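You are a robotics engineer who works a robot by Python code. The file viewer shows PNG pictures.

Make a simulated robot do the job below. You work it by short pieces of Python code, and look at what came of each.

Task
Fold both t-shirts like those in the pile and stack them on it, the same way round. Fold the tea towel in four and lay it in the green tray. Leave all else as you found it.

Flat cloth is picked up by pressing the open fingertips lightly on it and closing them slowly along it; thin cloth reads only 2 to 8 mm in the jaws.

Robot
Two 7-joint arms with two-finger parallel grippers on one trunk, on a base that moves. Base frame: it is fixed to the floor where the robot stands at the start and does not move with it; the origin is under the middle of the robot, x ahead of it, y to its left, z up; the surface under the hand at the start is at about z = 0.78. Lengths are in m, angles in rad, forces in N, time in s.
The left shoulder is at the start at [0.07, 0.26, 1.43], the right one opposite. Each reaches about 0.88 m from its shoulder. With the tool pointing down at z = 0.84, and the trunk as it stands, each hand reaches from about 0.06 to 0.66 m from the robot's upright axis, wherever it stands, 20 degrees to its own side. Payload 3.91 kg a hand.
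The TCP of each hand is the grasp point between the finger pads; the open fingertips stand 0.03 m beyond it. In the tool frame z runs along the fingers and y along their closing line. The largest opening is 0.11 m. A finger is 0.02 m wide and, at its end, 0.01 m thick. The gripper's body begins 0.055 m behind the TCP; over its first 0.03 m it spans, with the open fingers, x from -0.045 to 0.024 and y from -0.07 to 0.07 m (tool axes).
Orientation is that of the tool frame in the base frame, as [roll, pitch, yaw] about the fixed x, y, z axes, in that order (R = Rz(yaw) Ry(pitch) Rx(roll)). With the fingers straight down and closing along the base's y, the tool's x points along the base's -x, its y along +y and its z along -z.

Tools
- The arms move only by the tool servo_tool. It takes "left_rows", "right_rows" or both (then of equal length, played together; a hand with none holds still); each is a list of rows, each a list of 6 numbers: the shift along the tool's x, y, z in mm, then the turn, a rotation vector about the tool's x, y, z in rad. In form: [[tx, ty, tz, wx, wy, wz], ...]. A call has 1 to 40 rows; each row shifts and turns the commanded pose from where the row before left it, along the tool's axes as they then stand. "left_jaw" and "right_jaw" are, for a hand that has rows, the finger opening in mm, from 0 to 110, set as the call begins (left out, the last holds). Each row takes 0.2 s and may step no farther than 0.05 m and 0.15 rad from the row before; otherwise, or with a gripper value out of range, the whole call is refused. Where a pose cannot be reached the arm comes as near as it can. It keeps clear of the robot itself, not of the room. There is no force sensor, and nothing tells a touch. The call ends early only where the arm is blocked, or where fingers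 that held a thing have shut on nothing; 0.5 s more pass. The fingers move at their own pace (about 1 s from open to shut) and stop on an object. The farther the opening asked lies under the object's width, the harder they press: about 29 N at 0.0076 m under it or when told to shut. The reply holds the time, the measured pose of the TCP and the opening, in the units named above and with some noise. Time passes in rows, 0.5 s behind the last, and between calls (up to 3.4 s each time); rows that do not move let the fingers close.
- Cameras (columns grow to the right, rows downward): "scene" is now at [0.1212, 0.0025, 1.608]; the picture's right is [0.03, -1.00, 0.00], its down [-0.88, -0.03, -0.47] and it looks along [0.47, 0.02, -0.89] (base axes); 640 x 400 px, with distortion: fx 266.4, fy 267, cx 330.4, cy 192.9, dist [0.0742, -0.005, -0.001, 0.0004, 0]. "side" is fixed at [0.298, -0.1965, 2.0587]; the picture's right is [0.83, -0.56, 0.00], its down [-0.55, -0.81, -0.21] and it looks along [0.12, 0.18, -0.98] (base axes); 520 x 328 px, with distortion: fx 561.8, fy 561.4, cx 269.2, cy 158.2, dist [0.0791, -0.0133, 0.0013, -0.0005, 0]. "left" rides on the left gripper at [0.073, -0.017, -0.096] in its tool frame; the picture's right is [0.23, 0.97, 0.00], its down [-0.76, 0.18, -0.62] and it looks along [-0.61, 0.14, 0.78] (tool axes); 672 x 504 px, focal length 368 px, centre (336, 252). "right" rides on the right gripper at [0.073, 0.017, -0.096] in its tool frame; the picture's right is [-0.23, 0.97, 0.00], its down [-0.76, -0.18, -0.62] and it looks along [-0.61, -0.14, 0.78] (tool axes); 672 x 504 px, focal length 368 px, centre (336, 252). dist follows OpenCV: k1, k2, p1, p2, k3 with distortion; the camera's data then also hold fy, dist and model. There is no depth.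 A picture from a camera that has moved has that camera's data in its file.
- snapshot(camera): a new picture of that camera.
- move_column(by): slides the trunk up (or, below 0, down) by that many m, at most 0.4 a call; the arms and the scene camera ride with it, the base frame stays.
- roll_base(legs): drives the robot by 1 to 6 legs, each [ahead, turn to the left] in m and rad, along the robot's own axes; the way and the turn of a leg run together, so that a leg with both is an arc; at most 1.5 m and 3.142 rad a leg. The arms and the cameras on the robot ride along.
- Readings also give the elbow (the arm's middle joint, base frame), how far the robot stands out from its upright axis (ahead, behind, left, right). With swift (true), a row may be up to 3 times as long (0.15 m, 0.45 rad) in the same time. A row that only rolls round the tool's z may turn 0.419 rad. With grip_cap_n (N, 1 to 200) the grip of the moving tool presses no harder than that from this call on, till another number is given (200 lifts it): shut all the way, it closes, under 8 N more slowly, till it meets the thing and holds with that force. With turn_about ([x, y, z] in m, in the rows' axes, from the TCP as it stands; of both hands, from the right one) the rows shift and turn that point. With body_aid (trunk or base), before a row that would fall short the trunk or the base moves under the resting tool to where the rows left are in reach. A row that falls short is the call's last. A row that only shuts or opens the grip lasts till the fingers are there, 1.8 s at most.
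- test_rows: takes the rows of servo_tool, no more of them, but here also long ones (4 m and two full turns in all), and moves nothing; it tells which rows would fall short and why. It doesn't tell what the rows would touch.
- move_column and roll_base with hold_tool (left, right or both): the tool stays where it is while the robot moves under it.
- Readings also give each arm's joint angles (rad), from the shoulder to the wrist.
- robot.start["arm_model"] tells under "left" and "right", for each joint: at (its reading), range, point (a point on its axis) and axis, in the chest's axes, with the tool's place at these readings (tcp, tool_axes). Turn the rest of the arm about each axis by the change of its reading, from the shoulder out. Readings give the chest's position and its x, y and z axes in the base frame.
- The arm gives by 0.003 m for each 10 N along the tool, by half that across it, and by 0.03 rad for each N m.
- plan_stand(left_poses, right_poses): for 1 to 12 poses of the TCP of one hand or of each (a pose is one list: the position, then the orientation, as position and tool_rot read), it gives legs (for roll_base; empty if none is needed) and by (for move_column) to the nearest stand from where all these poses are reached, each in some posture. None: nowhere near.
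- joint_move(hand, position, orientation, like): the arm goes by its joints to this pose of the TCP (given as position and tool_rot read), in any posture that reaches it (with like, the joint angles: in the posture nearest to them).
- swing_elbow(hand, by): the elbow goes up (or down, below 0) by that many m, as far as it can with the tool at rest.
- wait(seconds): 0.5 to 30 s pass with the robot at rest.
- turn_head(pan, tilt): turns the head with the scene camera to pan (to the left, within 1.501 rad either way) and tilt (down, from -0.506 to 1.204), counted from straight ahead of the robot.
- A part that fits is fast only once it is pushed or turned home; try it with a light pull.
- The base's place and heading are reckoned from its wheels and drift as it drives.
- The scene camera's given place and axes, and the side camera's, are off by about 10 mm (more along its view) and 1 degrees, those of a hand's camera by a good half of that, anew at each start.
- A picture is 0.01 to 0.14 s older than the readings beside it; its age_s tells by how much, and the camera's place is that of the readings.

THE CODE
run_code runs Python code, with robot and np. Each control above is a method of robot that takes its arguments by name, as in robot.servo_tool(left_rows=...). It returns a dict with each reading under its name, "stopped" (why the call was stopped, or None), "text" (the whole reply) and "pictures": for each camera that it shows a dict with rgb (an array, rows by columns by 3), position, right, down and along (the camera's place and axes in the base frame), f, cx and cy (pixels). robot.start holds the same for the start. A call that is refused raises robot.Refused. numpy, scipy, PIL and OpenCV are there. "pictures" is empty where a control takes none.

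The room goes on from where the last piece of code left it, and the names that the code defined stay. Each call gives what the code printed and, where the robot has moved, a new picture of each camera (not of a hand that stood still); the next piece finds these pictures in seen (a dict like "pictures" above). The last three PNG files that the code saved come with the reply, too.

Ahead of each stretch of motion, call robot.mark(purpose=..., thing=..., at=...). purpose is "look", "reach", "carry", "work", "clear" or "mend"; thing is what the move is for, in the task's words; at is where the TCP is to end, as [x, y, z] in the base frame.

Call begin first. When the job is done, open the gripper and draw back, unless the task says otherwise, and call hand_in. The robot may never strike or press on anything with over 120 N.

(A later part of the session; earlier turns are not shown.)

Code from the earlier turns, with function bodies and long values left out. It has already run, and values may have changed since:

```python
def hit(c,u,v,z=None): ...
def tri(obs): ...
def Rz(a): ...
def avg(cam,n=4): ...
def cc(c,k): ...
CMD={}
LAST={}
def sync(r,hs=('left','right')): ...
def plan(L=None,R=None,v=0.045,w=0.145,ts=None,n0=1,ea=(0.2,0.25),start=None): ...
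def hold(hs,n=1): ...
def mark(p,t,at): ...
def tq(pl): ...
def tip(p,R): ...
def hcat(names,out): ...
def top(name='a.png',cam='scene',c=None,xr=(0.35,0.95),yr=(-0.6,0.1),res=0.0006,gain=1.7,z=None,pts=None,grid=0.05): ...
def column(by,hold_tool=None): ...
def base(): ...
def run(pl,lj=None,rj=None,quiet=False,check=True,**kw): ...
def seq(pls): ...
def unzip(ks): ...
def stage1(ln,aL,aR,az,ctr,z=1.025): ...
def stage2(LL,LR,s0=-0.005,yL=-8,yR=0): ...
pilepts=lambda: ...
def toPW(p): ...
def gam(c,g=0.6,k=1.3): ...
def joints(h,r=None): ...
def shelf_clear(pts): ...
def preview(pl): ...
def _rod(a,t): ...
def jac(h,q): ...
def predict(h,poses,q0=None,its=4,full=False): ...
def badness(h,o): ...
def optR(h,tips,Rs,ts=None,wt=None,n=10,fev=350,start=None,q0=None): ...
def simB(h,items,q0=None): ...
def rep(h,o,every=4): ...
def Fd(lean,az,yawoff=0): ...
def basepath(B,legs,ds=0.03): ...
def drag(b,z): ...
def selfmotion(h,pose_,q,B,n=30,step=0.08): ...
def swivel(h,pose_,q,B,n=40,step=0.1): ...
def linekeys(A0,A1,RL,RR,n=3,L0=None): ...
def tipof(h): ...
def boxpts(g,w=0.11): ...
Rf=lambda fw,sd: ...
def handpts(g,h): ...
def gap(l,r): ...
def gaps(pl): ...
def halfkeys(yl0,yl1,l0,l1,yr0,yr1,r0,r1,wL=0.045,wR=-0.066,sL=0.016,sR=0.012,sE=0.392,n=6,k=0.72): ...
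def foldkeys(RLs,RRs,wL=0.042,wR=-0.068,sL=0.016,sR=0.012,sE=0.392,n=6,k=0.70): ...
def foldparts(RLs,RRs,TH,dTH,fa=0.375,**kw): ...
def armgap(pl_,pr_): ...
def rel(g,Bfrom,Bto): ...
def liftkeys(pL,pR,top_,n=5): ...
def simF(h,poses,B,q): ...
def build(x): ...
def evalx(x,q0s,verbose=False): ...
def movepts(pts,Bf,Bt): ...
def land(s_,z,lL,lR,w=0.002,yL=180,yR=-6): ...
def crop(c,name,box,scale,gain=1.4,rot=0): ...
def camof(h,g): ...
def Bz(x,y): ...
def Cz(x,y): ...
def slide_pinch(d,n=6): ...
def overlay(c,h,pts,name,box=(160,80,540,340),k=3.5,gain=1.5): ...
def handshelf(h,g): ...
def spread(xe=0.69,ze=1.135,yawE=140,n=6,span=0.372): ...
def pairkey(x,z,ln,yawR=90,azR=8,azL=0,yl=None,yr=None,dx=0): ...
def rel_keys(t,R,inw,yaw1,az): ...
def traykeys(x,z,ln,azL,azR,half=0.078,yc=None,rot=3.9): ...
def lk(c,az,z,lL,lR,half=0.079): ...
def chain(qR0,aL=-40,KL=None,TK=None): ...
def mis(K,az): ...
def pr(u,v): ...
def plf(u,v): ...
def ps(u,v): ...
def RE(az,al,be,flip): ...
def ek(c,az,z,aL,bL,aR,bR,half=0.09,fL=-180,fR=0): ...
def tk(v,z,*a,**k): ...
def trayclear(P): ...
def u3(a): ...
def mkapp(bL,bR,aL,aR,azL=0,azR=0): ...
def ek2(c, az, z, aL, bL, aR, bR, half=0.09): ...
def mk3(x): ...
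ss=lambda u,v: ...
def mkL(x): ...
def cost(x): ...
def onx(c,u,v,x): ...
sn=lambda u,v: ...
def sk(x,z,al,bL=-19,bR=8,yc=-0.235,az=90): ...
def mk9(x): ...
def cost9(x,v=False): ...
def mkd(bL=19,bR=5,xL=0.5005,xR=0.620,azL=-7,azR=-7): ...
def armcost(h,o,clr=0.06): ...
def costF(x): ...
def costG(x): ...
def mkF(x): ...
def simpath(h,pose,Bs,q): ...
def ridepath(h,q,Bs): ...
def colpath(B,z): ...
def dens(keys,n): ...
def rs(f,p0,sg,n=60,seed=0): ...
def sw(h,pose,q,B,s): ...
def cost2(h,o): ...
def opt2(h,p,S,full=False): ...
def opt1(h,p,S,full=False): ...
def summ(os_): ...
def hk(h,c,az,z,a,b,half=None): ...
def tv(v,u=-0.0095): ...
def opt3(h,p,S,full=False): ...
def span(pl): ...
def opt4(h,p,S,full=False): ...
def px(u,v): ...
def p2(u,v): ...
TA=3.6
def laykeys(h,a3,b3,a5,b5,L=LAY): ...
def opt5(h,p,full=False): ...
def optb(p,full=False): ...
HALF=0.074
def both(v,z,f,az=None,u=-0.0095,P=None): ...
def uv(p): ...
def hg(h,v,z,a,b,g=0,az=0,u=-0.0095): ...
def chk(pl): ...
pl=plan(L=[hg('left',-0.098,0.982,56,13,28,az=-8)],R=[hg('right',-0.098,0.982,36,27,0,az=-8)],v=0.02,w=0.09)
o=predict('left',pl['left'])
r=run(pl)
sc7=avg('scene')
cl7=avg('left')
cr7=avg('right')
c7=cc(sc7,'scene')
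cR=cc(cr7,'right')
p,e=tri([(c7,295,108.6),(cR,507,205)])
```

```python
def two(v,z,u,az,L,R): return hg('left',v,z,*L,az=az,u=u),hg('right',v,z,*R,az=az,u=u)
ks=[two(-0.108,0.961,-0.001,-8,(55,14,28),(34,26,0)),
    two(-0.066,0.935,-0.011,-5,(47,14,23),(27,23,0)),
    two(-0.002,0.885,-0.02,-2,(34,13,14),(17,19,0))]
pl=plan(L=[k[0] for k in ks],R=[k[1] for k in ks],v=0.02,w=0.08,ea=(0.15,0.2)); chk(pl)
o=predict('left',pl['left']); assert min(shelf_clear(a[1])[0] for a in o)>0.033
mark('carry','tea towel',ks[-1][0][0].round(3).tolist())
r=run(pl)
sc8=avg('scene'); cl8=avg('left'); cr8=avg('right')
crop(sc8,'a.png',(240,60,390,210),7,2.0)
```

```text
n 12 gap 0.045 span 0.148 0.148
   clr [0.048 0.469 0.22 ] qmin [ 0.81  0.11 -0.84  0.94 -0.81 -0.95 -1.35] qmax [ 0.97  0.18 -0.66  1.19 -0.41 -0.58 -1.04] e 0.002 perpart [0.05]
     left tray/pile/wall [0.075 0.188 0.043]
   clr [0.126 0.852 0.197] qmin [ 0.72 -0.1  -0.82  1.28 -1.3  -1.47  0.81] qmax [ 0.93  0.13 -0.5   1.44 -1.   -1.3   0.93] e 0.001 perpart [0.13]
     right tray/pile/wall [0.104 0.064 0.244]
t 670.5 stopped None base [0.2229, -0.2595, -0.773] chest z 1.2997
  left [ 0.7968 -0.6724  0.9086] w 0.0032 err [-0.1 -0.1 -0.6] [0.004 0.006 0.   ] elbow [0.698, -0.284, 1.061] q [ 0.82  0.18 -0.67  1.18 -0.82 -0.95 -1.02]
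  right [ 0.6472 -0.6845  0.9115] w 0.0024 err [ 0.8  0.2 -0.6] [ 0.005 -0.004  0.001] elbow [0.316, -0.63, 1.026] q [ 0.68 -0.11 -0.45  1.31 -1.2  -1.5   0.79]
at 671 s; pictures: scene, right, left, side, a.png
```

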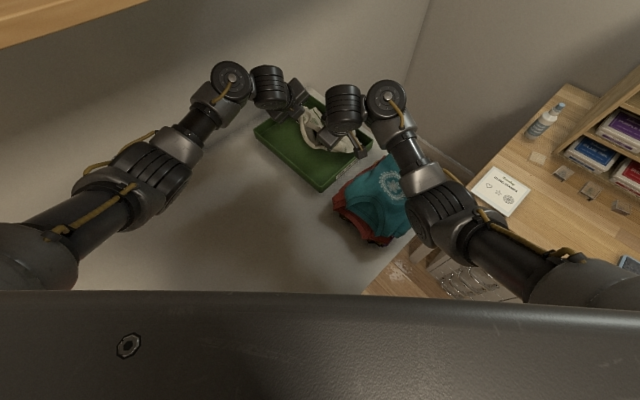

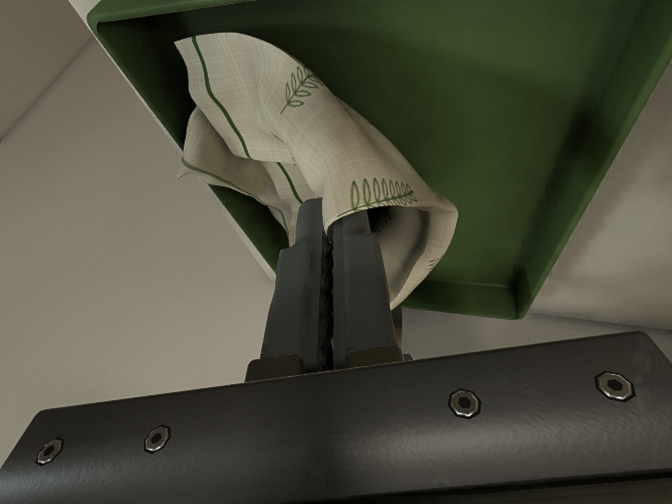

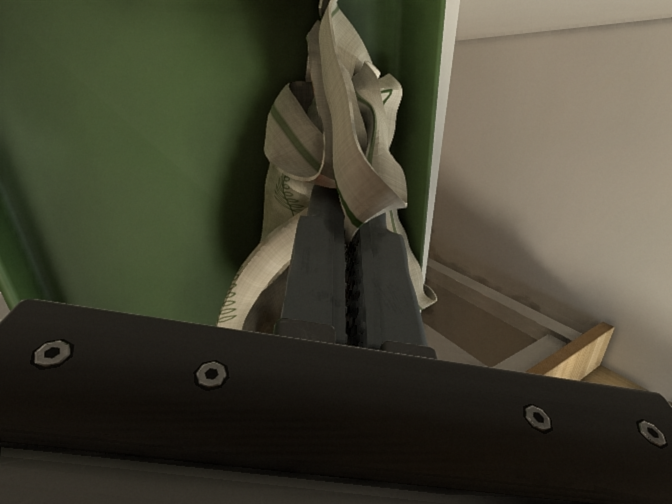

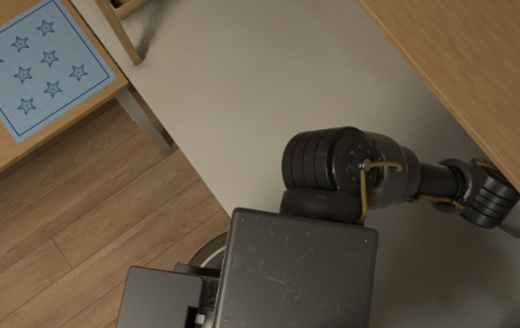

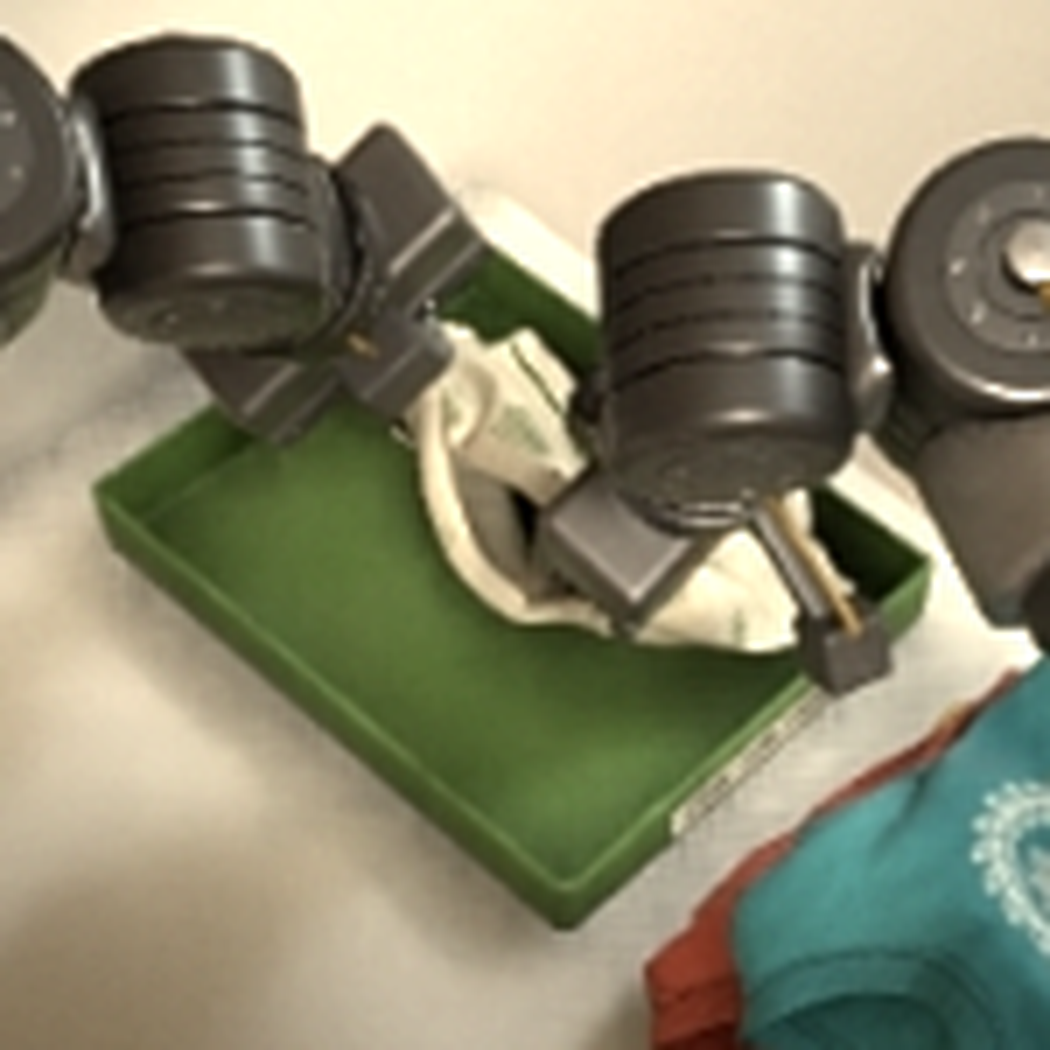

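```python
crop(cl8,'a.png',(200,0,470,340),3.4,2.4); crop(cr8,'b.png',(140,0,500,330),3,2.1)
cR=cc(cr8,'right'); cL=cc(cl8,'left'); c8=cc(sc8,'scene')
for nm,(u,v) in dict(a=(322,3),b=(309,35),c=(265,150),d=(388,75),e=(402,90),f=(436,298)).items(): print(nm,uv(hit(cL,u,v,z=0.79)),uv(hit(cL,u,v,z=0.82)))
for nm,(u,v) in dict(a=(176,42),b=(178,176),c=(457,210)).items(): print('R',nm,uv(hit(cR,u,v,z=0.80)),uv(hit(cR,u,v,z=0.83)),uv(hit(cR,u,v,z=0.87)))
```

```text
a [ 0.133 -0.053  0.79 ] [ 0.128 -0.035  0.82 ]
b [ 0.117 -0.044  0.79 ] [ 0.114 -0.027  0.82 ]
c [ 0.058 -0.012  0.79 ] [0.064 0.001 0.82 ]
d [ 0.096 -0.103  0.79 ] [ 0.097 -0.077  0.82 ]
e [ 0.087 -0.116  0.79 ] [ 0.089 -0.088  0.82 ]
f [-0.105 -0.178  0.79 ] [-0.075 -0.141  0.82 ]
R a [-0.121 -0.098  0.8  ] [-0.136 -0.072  0.83 ] [-0.156 -0.038  0.87 ]
R b [-0.018 -0.167  0.8  ] [-0.052 -0.129  0.83 ] [-0.097 -0.078  0.87 ]
R c [0.012 0.049 0.8  ] [-0.027  0.048  0.83 ] [-0.08   0.047  0.87 ]
at 671 s; pictures: a.png, b.png
```

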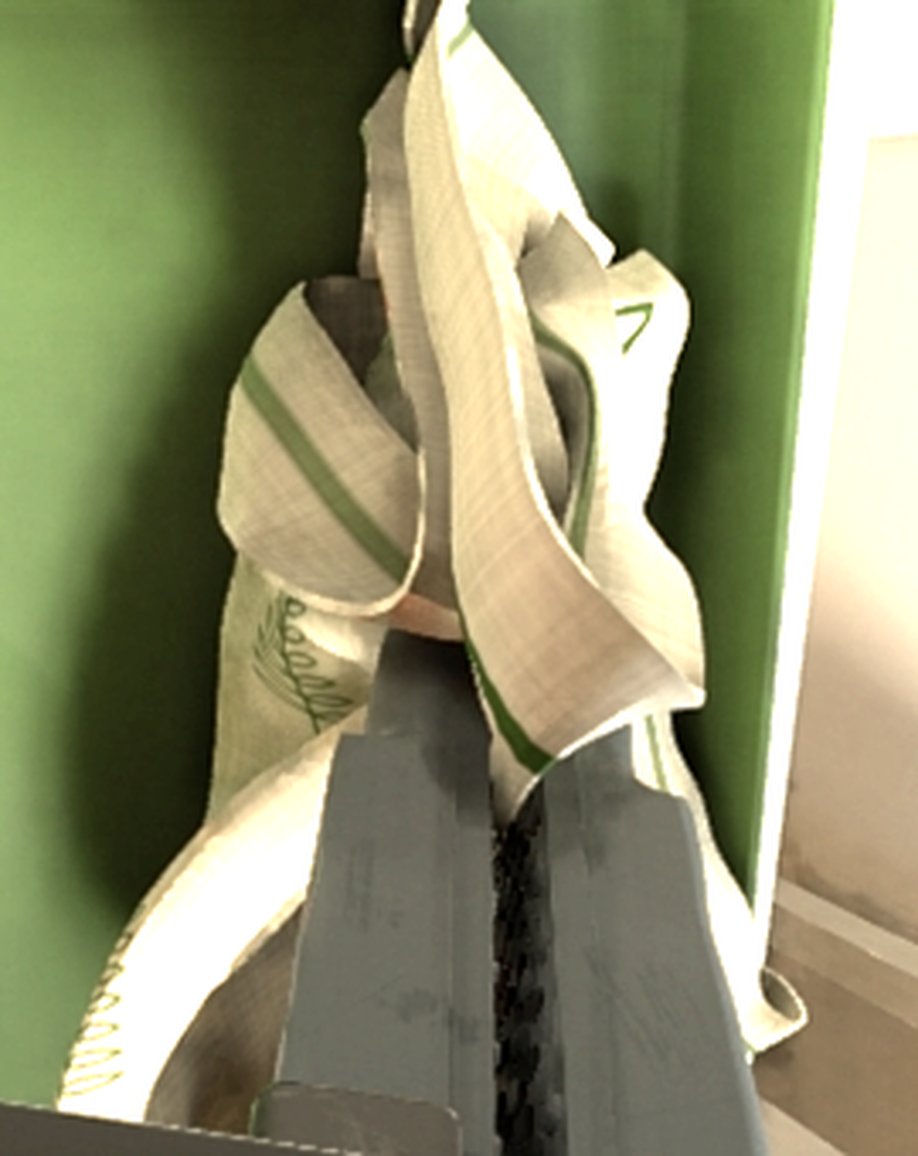

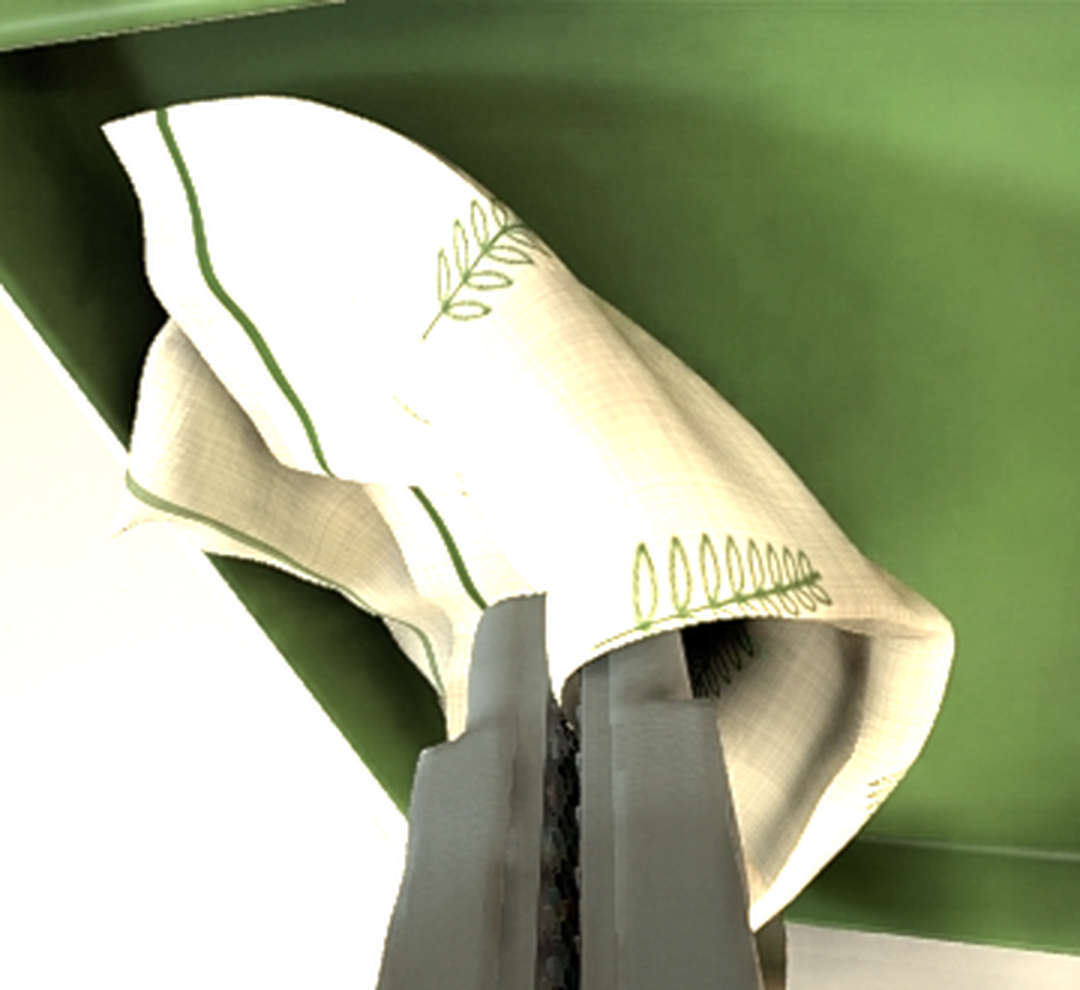

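```python
B0=(*base(),LAST['chest position'][2]); q0={h:np.array(LAST[h+'_joint angles']) for h in('left','right')}
for aR,bR in((0,13),(8,14),(12,15)):
    ks=[two(0.05,0.838,-0.016,-0.5,(20,12,5),(0.5*(17+aR),0.5*(19+bR),0)),
        two(0.071,0.803,-0.012,0,(11,11,0),(aR,bR,0))]
    pl=plan(L=[k[0] for k in ks],R=[k[1] for k in ks],v=0.018,w=0.08,ea=(0.15,0.3)); print(aR,bR); chk(pl); rep('right',predict('right',pl['right']),every=3); print(tq(pl))
rep('right',swivel('right',CMD['right'],q0['right'],B0,n=8,step=-0.15),every=2)
```

```text
0 13
n 9 gap 0.052 span 0.148 0.148
   clr [0.058 0.469 0.18 ] qmin [ 0.79  0.11 -0.66  0.89 -1.03 -1.15 -1.01] qmax [ 0.83  0.19 -0.55  1.19 -0.83 -0.97 -0.87] e 0.002 perpart [0.06]
     left tray/pile/wall [0.04  0.178 0.058]
   clr [0.179 0.852 0.18 ] qmin [ 0.65 -0.19 -0.47  0.98 -1.2  -1.51  0.74] qmax [ 0.68 -0.12 -0.44  1.3  -1.09 -1.33  0.8 ] e 0.001 perpart [0.18]
     right tray/pile/wall [0.05  0.017 0.241]
   r 0 [ 0.67 -0.12 -0.45  1.3  -1.2  -1.51  0.79] elb [ 0.32 -0.63  1.02] wr [ 0.58 -0.63  1.08] clr [0.18 0.85 0.18] e 0.0
   r 3 [ 0.65 -0.16 -0.47  1.21 -1.15 -1.46  0.8 ] elb [ 0.32 -0.61  1.02] wr [ 0.59 -0.62  1.05] clr [0.21 0.85 0.18] e 0.001
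   r 6 [ 0.67 -0.19 -0.45  1.04 -1.1  -1.36  0.76] elb [ 0.33 -0.61  1.03] wr [ 0.61 -0.62  1.02] clr [0.23 0.85 0.19] e 0.001
   r 8 [ 0.68 -0.19 -0.44  0.98 -1.09 -1.33  0.74] elb [ 0.33 -0.61  1.03] wr [ 0.61 -0.62  1.02] clr [0.24 0.85 0.18] e 0.0
every row is in reach
8 14
n 8 gap 0.047 span 0.148 0.148
   clr [0.058 0.469 0.18 ] qmin [ 0.8   0.11 -0.66  0.89 -1.03 -1.15 -1.  ] qmax [ 0.83  0.19 -0.55  1.19 -0.84 -0.97 -0.87] e 0.001 perpart [0.06]
     left tray/pile/wall [0.04  0.178 0.058]
   clr [0.179 0.852 0.179] qmin [ 0.65 -0.15 -0.64  1.09 -1.19 -1.51  0.79] qmax [ 0.67 -0.12 -0.46  1.3  -1.   -1.34  0.82] e 0.002 perpart [0.18]
     right tray/pile/wall [0.044 0.01  0.243]
   r 0 [ 0.67 -0.12 -0.46  1.3  -1.19 -1.51  0.79] elb [ 0.32 -0.63  1.02] wr [ 0.58 -0.63  1.08] clr [0.18 0.85 0.18] e 0.0
   r 3 [ 0.65 -0.13 -0.56  1.24 -1.1  -1.45  0.82] elb [ 0.31 -0.62  1.02] wr [ 0.59 -0.6   1.05] clr [0.21 0.85 0.18] e 0.001
   r 6 [ 0.66 -0.14 -0.63  1.11 -1.01 -1.35  0.8 ] elb [ 0.32 -0.61  1.02] wr [ 0.6  -0.6   1.02] clr [0.23 0.85 0.18] e 0.001
   r 7 [ 0.67 -0.15 -0.64  1.09 -1.   -1.34  0.8 ] elb [ 0.32 -0.61  1.02] wr [ 0.61 -0.6   1.01] clr [0.23 0.85 0.18] e 0.0
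every row is in reach
12 15
n 8 gap 0.05 span 0.148 0.148
   clr [0.058 0.469 0.18 ] qmin [ 0.8   0.11 -0.66  0.89 -1.03 -1.15 -1.  ] qmax [ 0.83  0.19 -0.55  1.19 -0.84 -0.97 -0.87] e 0.001 perpart [0.06]
     left tray/pile/wall [0.04  0.178 0.058]
   clr [0.18  0.852 0.176] qmin [ 0.66 -0.12 -0.75  1.14 -1.19 -1.51  0.8 ] qmax [ 0.67 -0.11 -0.46  1.31 -0.94 -1.34  0.84] e 0.002 perpart [0.18]
     right tray/pile/wall [0.041 0.004 0.245]
   r 0 [ 0.67 -0.12 -0.46  1.31 -1.19 -1.51  0.8 ] elb [ 0.32 -0.63  1.02] wr [ 0.58 -0.63  1.08] clr [0.18 0.85 0.18] e 0.0
   r 3 [ 0.66 -0.11 -0.62  1.27 -1.07 -1.45  0.83] elb [ 0.31 -0.62  1.02] wr [ 0.59 -0.6   1.05] clr [0.21 0.85 0.18] e 0.001
   r 6 [ 0.67 -0.12 -0.74  1.15 -0.95 -1.35  0.83] elb [ 0.32 -0.62  1.02] wr [ 0.6  -0.58  1.01] clr [0.23 0.85 0.18] e 0.001
   r 7 [ 0.67 -0.12 -0.75  1.14 -0.94 -1.34  0.83] elb [ 0.32 -0.62  1.02] wr [ 0.6  -0.58  1.01] clr [0.23 0.85 0.18] e 0.0
every row is in reach
   r 0 [ 0.68 -0.11 -0.46  1.3  -1.2  -1.51  0.79] elb [ 0.32 -0.63  1.03] wr [ 0.58 -0.64  1.08] clr [0.18 0.85 0.19] e 0
   r 2 [ 0.75 -0.09 -0.53  1.26 -1.34 -1.44  1.01] elb [ 0.32 -0.65  1.04] wr [ 0.58 -0.64  1.08] clr [0.17 0.85 0.2 ] e 0
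   r 4 [ 0.83 -0.04 -0.68  1.23 -1.42 -1.32  1.2 ] elb [ 0.33 -0.67  1.06] wr [ 0.58 -0.64  1.08] clr [0.15 0.85 0.22] e 0
   r 6 [ 0.91  0.   -0.86  1.23 -1.42 -1.17  1.35] elb [ 0.33 -0.69  1.08] wr [ 0.58 -0.64  1.08] clr [0.14 0.85 0.24] e 0
   r 7 [ 0.96  0.02 -0.96  1.23 -1.41 -1.1   1.42] elb [ 0.33 -0.7   1.1 ] wr [ 0.58 -0.64  1.08] clr [0.13 0.85 0.25] e 0
at 671 s; pictures: scene, side
```

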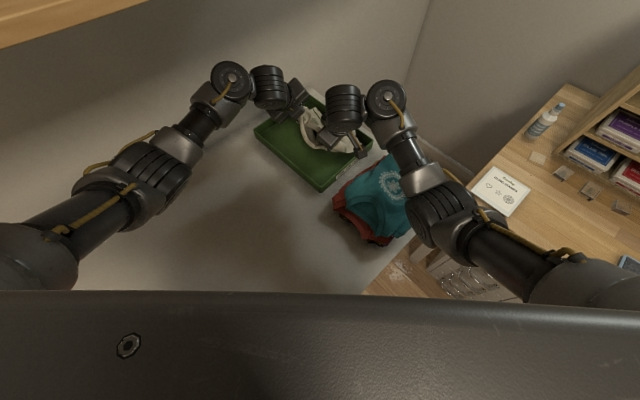

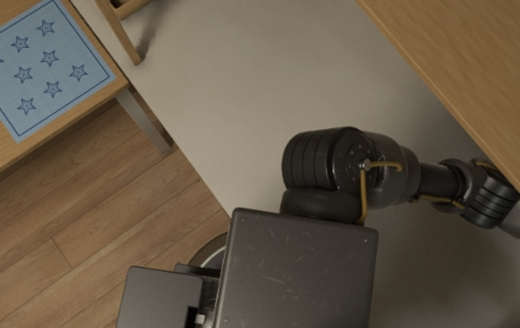

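```python
ks=[two(0.052,0.842,-0.016,-0.5,(20,12,5),(9,15,0)),
    two(0.072,0.805,-0.012,0,(10,11,0),(2,12,0))]
pl=plan(L=[k[0] for k in ks],R=[k[1] for k in ks],v=0.018,w=0.08,ea=(0.15,0.3)); chk(pl)
mark('carry','tea towel',ks[-1][0][0].round(3).tolist())
r=run(pl)
sc9=avg('scene'); cl9=avg('left'); cr9=avg('right')
crop(sc9,'a.png',(240,60,390,210),7,2.0); crop(cl9,'b.png',(130,0,672,340),2.0,2.2); crop(cr9,'c.png',(0,0,540,340),2.0,2.0)
```

```text
n 9 gap 0.049 span 0.148 0.148
   clr [0.058 0.469 0.183] qmin [ 0.79  0.1  -0.66  0.87 -1.06 -1.17 -1.  ] qmax [ 0.84  0.19 -0.54  1.19 -0.84 -0.97 -0.85] e 0.001 perpart [0.06]
     left tray/pile/wall [0.043 0.178 0.058]
   clr [0.178 0.852 0.182] qmin [ 0.65 -0.2  -0.47  0.99 -1.2  -1.53  0.75] qmax [ 0.68 -0.12 -0.43  1.3  -1.07 -1.36  0.8 ] e 0.002 perpart [0.18]
     right tray/pile/wall [0.052 0.02  0.239]
t 672.9 stopped None base [0.2229, -0.2595, -0.773] chest z 1.3001
  left [ 0.8016 -0.6068  0.8329] w 0.0032 err [-0.2 -0.3 -1.1] [0.001 0.006 0.002] elbow [0.682, -0.312, 1.066] q [ 0.84  0.09 -0.54  0.86 -1.02 -1.18 -0.89]
  right [ 0.6548 -0.6199  0.834 ] w 0.0024 err [ 0.9  0.  -0.3] [ 0.004 -0.003  0.005] elbow [0.335, -0.604, 1.031] q [ 0.68 -0.2  -0.46  0.99 -1.06 -1.36  0.73]
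at 673 s; pictures: scene, right, left, side, a.png, b.png, c.png
```

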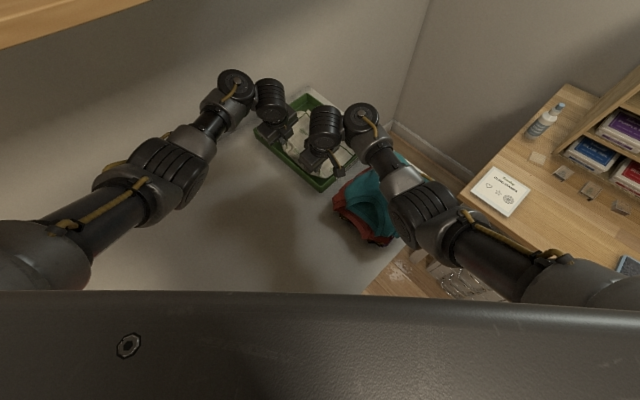

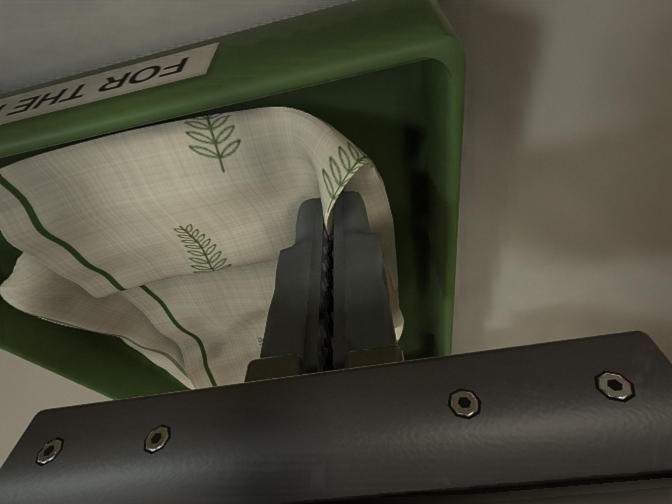

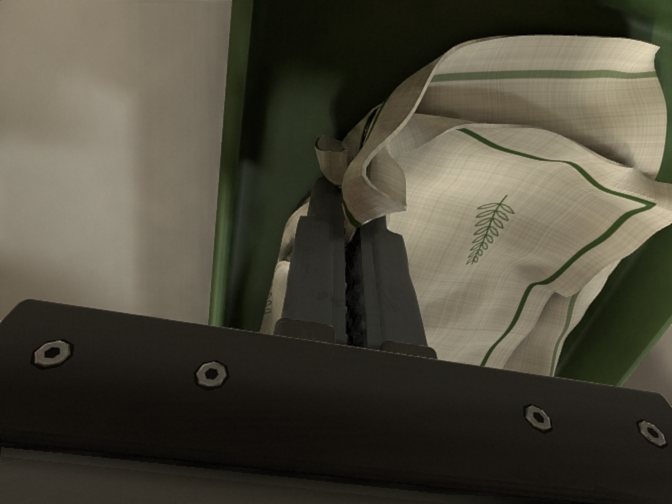

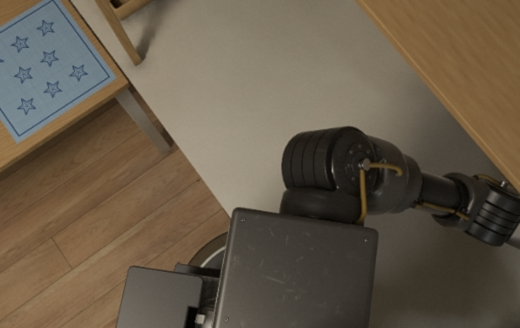

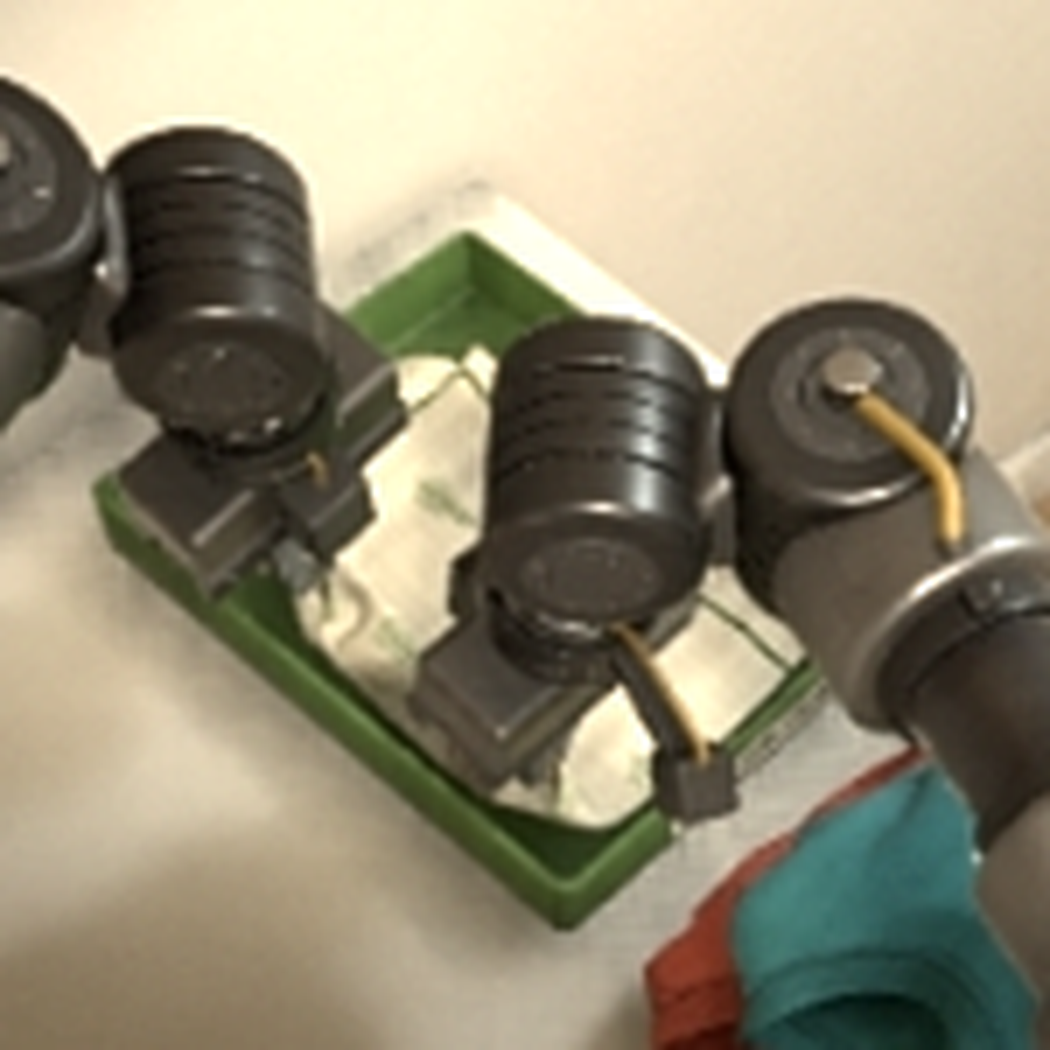

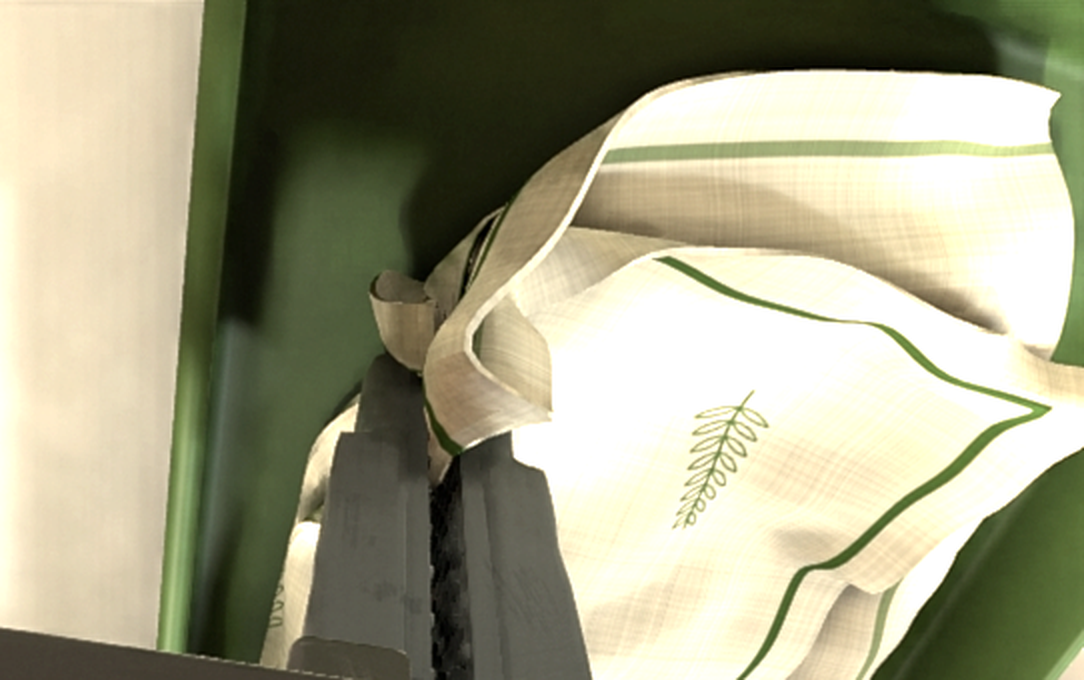

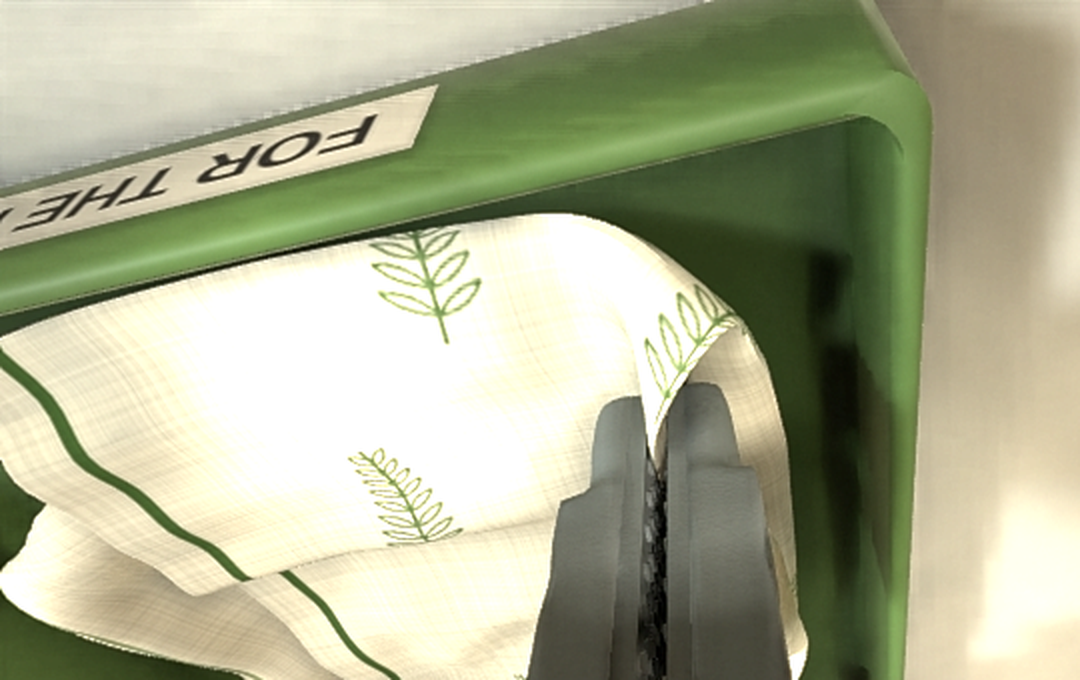

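```python
kw=dict(xr=(0.58,0.92),yr=(-0.82,-0.54),res=0.0005,z=0.797,grid=0.02)
top('l.png','left',c=cl9,gain=1.9,**kw); top('r.png','right',c=cr9,gain=1.7,**kw); hcat(['l.png','r.png'],'a.png')
top('b.png','scene',c=sc9,gain=1.7,**kw)
```

```text
at 673 s; pictures: a.png, b.png
```

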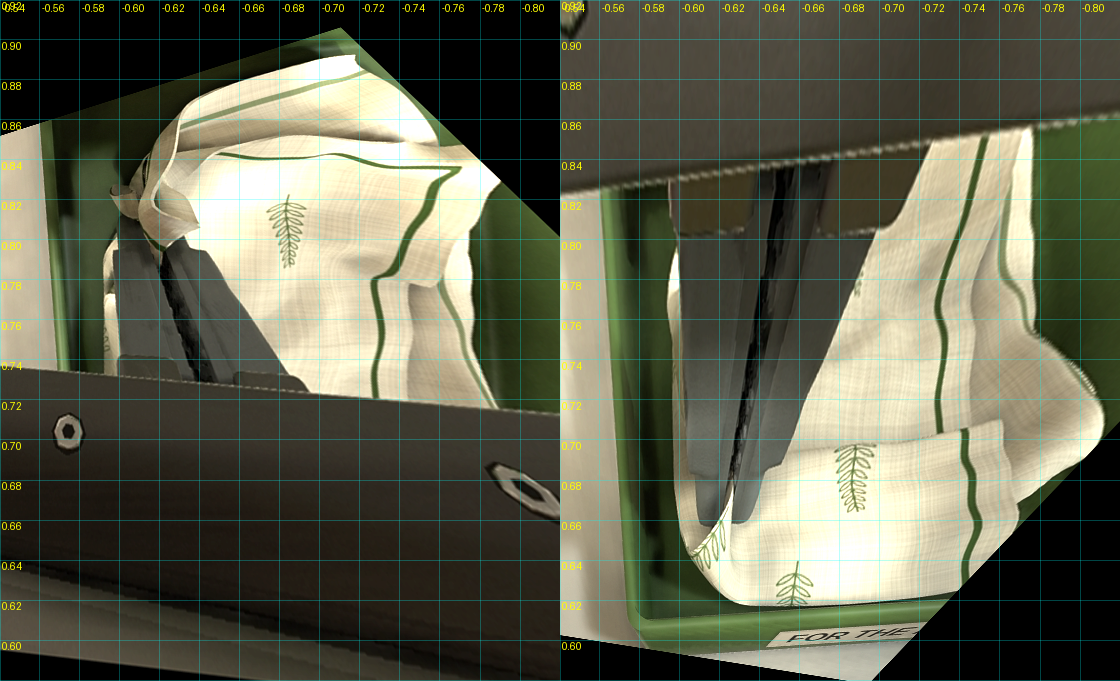

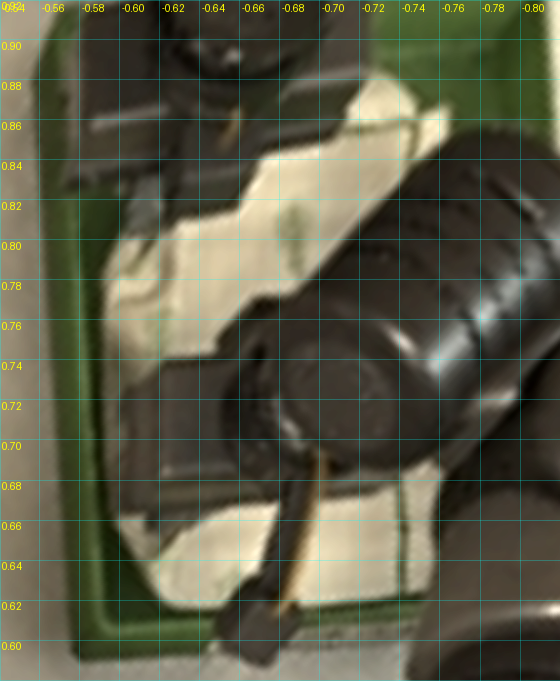

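```python
def two2(v,z,uL,uR,L,R): return hg('left',v,z,*L,u=uL),hg('right',v,z,*R,u=uR)
ks=[two2(0.079,0.829,-0.012,-0.012,(12,11,0),(5,12,0)),
    two2(0.105,0.856,-0.012,-0.012,(22,11,0),(14,14,0)),
    two2(0.135,0.93,-0.012,-0.025,(42,8,0),(32,22,0))]
pl=seq([hold(['left','right'],3),plan(L=[k[0] for k in ks],R=[k[1] for k in ks],v=0.022,w=0.09,ea=(0.2,0.25))]); chk(pl); rep('right',predict('right',pl['right']),every=4)
print(tq(pl))
```

```text
n 12 gap 0.048 span 0.148 0.161
   clr [0.06  0.469 0.155] qmin [ 0.5   0.1  -0.54  0.87 -1.43 -1.24 -0.89] qmax [ 0.83  0.28 -0.07  1.72 -1.02 -0.96 -0.59] e 0.002 perpart [0.06]
     left tray/pile/wall [0.043 0.178 0.058]
   clr [0.163 0.817 0.16 ] qmin [ 0.52 -0.27 -0.74  0.99 -1.2  -1.93  0.74] qmax [ 0.68 -0.2  -0.43  1.59 -1.06 -1.37  0.96] e 0.001 perpart [0.16]
     right tray/pile/wall [0.052 0.02  0.239]
   r 0 [ 0.68 -0.2  -0.46  0.99 -1.06 -1.37  0.74] elb [ 0.33 -0.6   1.03] wr [ 0.61 -0.62  1.02] clr [0.23 0.85 0.19] e 0.0
   r 4 [ 0.65 -0.24 -0.43  1.1  -1.15 -1.51  0.8 ] elb [ 0.34 -0.59  1.03] wr [ 0.61 -0.59  1.05] clr [0.21 0.85 0.19] e 0.0
   r 8 [ 0.55 -0.26 -0.66  1.45 -1.18 -1.79  0.95] elb [ 0.32 -0.55  1.01] wr [ 0.58 -0.49  1.08] clr [0.17 0.85 0.17] e 0.0
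   r 11 [ 0.52 -0.27 -0.74  1.59 -1.2  -1.93  0.96] elb [ 0.32 -0.54  1.  ] wr [ 0.55 -0.46  1.1 ] clr [0.16 0.82 0.16] e 0.0
every row is in reach
at 673 s; pictures: scene, side
```

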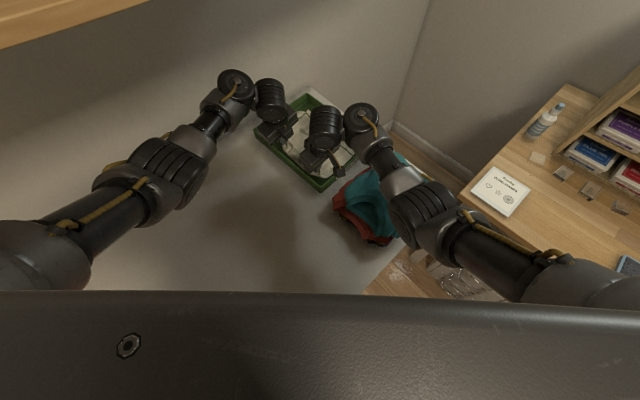

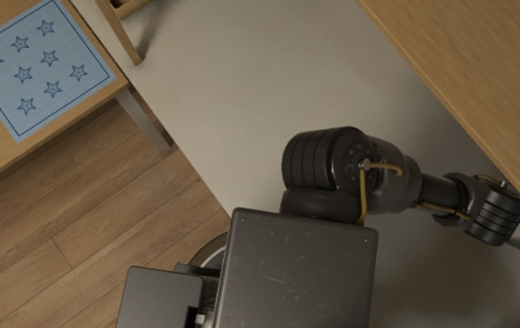

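```python
ks=[two2(0.079,0.829,-0.012,-0.012,(12,11,0),(2,18,0)),
    two2(0.100,0.858,-0.012,-0.016,(21,12,0),(2,26,0)),
    (hg('left',0.135,0.93,42,14,0,u=-0.005),hg('right',0.095,0.96,4,48,0,u=-0.035))]
pl=seq([hold(['left','right'],3),plan(L=[k[0] for k in ks],R=[k[1] for k in ks],v=0.024,w=0.1,ea=(0.2,0.25))]); chk(pl); o=predict('right',pl['right']); rep('right',o,every=3)
assert min(a[0][5] for a in o)>-1.47 and gaps(pl).min()>0.035 and min(trayclear(handpts(g,'right'))[1] for g in pl['right'])>0.015
mark('clear','tea towel',ks[-1][0][0].round(3).tolist())
r=run(pl,lj=24,rj=24)
sc10=avg('scene'); cl10=avg('left'); cr10=avg('right')
crop(sc10,'a.png',(240,60,390,210),7,2.0)
```

```text
n 12 gap 0.049 span 0.148 0.185
   clr [0.06  0.469 0.149] qmin [ 0.47  0.1  -0.54  0.87 -1.36 -1.25 -0.89] qmax [ 0.83  0.29 -0.13  1.77 -1.02 -1.05 -0.62] e 0.002 perpart [0.06]
     left tray/pile/wall [0.043 0.178 0.058]
   clr [0.201 0.852 0.127] qmin [ 0.38 -0.2  -0.46  0.99 -1.44 -1.4   0.74] qmax [ 0.68 -0.16 -0.21  1.87 -1.06 -1.24  0.93] e 0.001 perpart [0.2]
     right tray/pile/wall [0.052 0.02  0.239]
   r 0 [ 0.68 -0.2  -0.46  0.99 -1.06 -1.37  0.74] elb [ 0.33 -0.6   1.03] wr [ 0.61 -0.62  1.02] clr [0.23 0.85 0.19] e 0.0
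   r 3 [ 0.66 -0.2  -0.45  1.04 -1.09 -1.37  0.75] elb [ 0.33 -0.6   1.03] wr [ 0.61 -0.62  1.02] clr [0.23 0.85 0.19] e 0.001
   r 6 [ 0.48 -0.19 -0.34  1.46 -1.26 -1.39  0.84] elb [ 0.29 -0.57  0.99] wr [ 0.55 -0.59  1.06] clr [0.21 0.85 0.15] e 0.0
   r 9 [ 0.39 -0.19 -0.22  1.78 -1.4  -1.31  0.88] elb [ 0.27 -0.55  0.97] wr [ 0.49 -0.6   1.1 ] clr [0.2  0.85 0.13] e 0.001
   r 11 [ 0.39 -0.16 -0.22  1.87 -1.44 -1.24  0.93] elb [ 0.26 -0.56  0.97] wr [ 0.47 -0.6   1.11] clr [0.2  0.85 0.13] e 0.001
t 680.7 stopped None base [0.2229, -0.2595, -0.773] chest z 1.3006
  left [ 0.802  -0.5297  0.9516] w 0.0243 err [-0.4 -0.7 -0. ] [0.003 0.007 0.002] elbow [0.674, -0.17, 0.995] q [ 0.48  0.32 -0.18  1.77 -1.26 -1.03 -0.61]
  right [ 0.6135 -0.5993  0.9797] w 0.0243 err [ 0.1 -0.3 -0.3] [ 0.    -0.003  0.003] elbow [0.246, -0.604, 0.972] q [ 0.45 -0.04 -0.38  1.88 -1.34 -1.17  1.05]
at 681 s; pictures: scene, right, left, side, a.png
```

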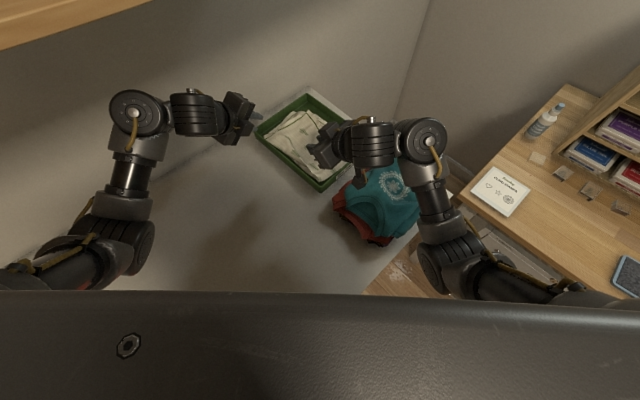

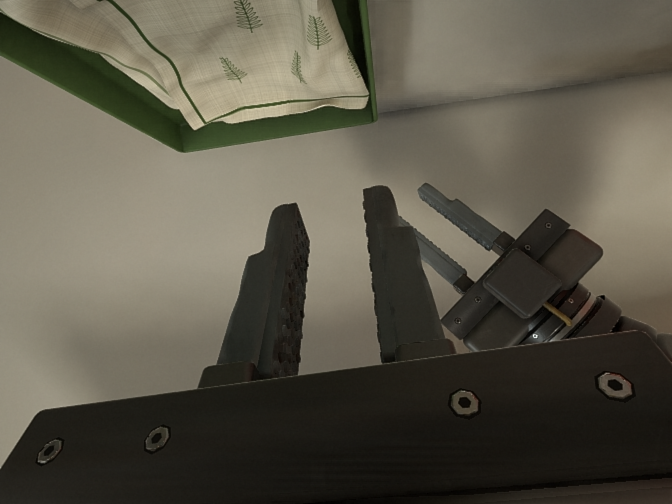

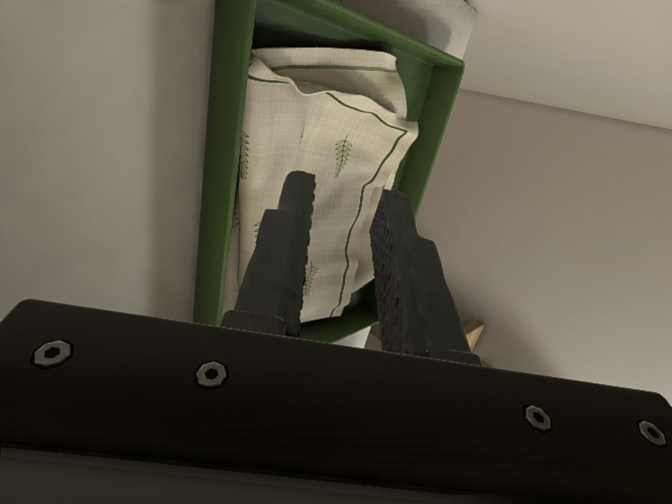

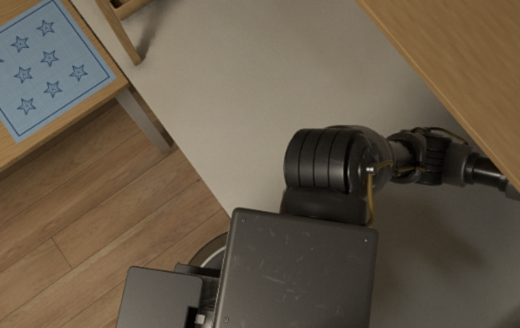

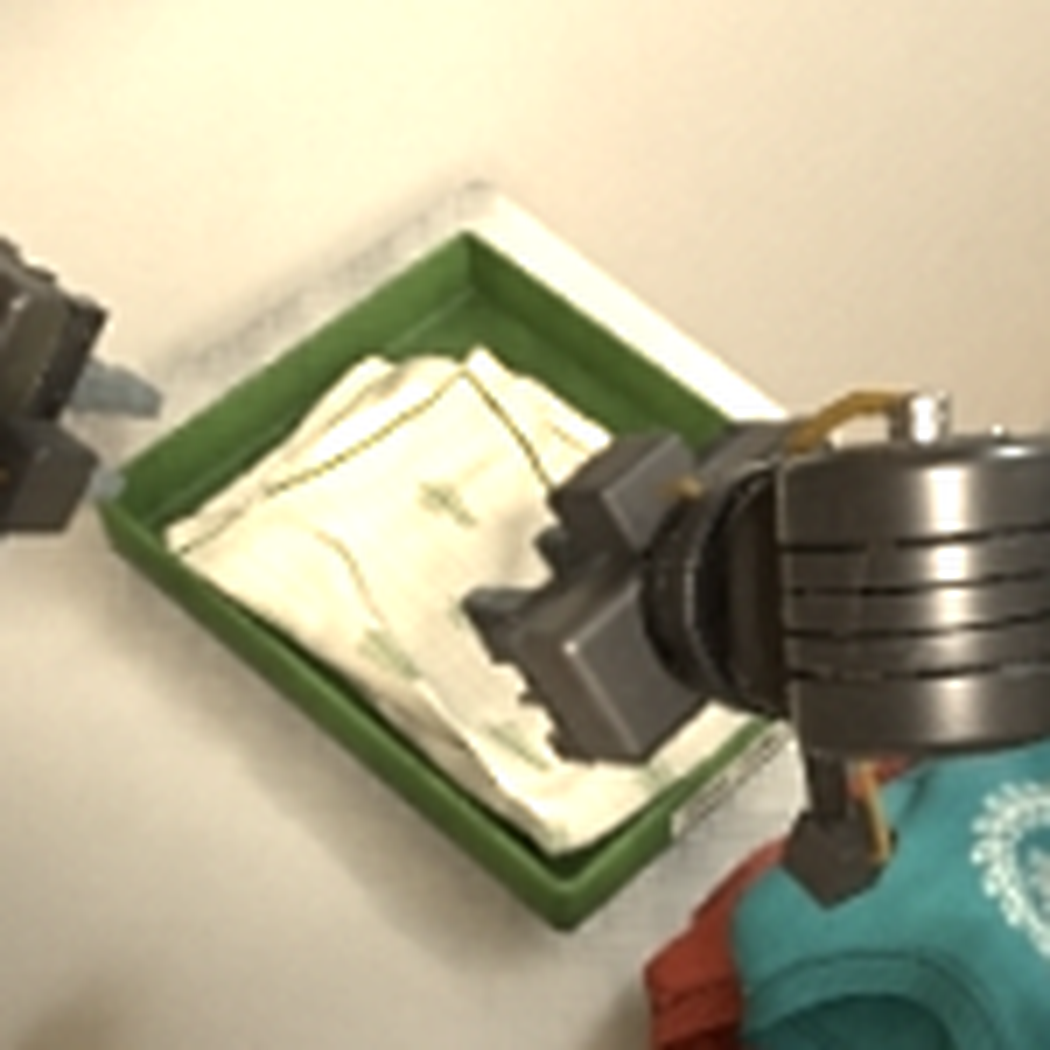

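```python
kw=dict(xr=(0.58,0.92),yr=(-0.82,-0.54),res=0.0005,z=0.797,grid=0.02)
top('l.png','left',c=cl10,gain=1.4,**kw); top('r.png','scene',c=sc10,gain=1.3,**kw); hcat(['l.png','r.png'],'a.png')
crop(cl10,'b.png',(210,20,470,330),3.4,1.5); crop(cr10,'c.png',(0,0,400,170),3,1.4)
```

```text
at 681 s; pictures: a.png, b.png, c.png
```

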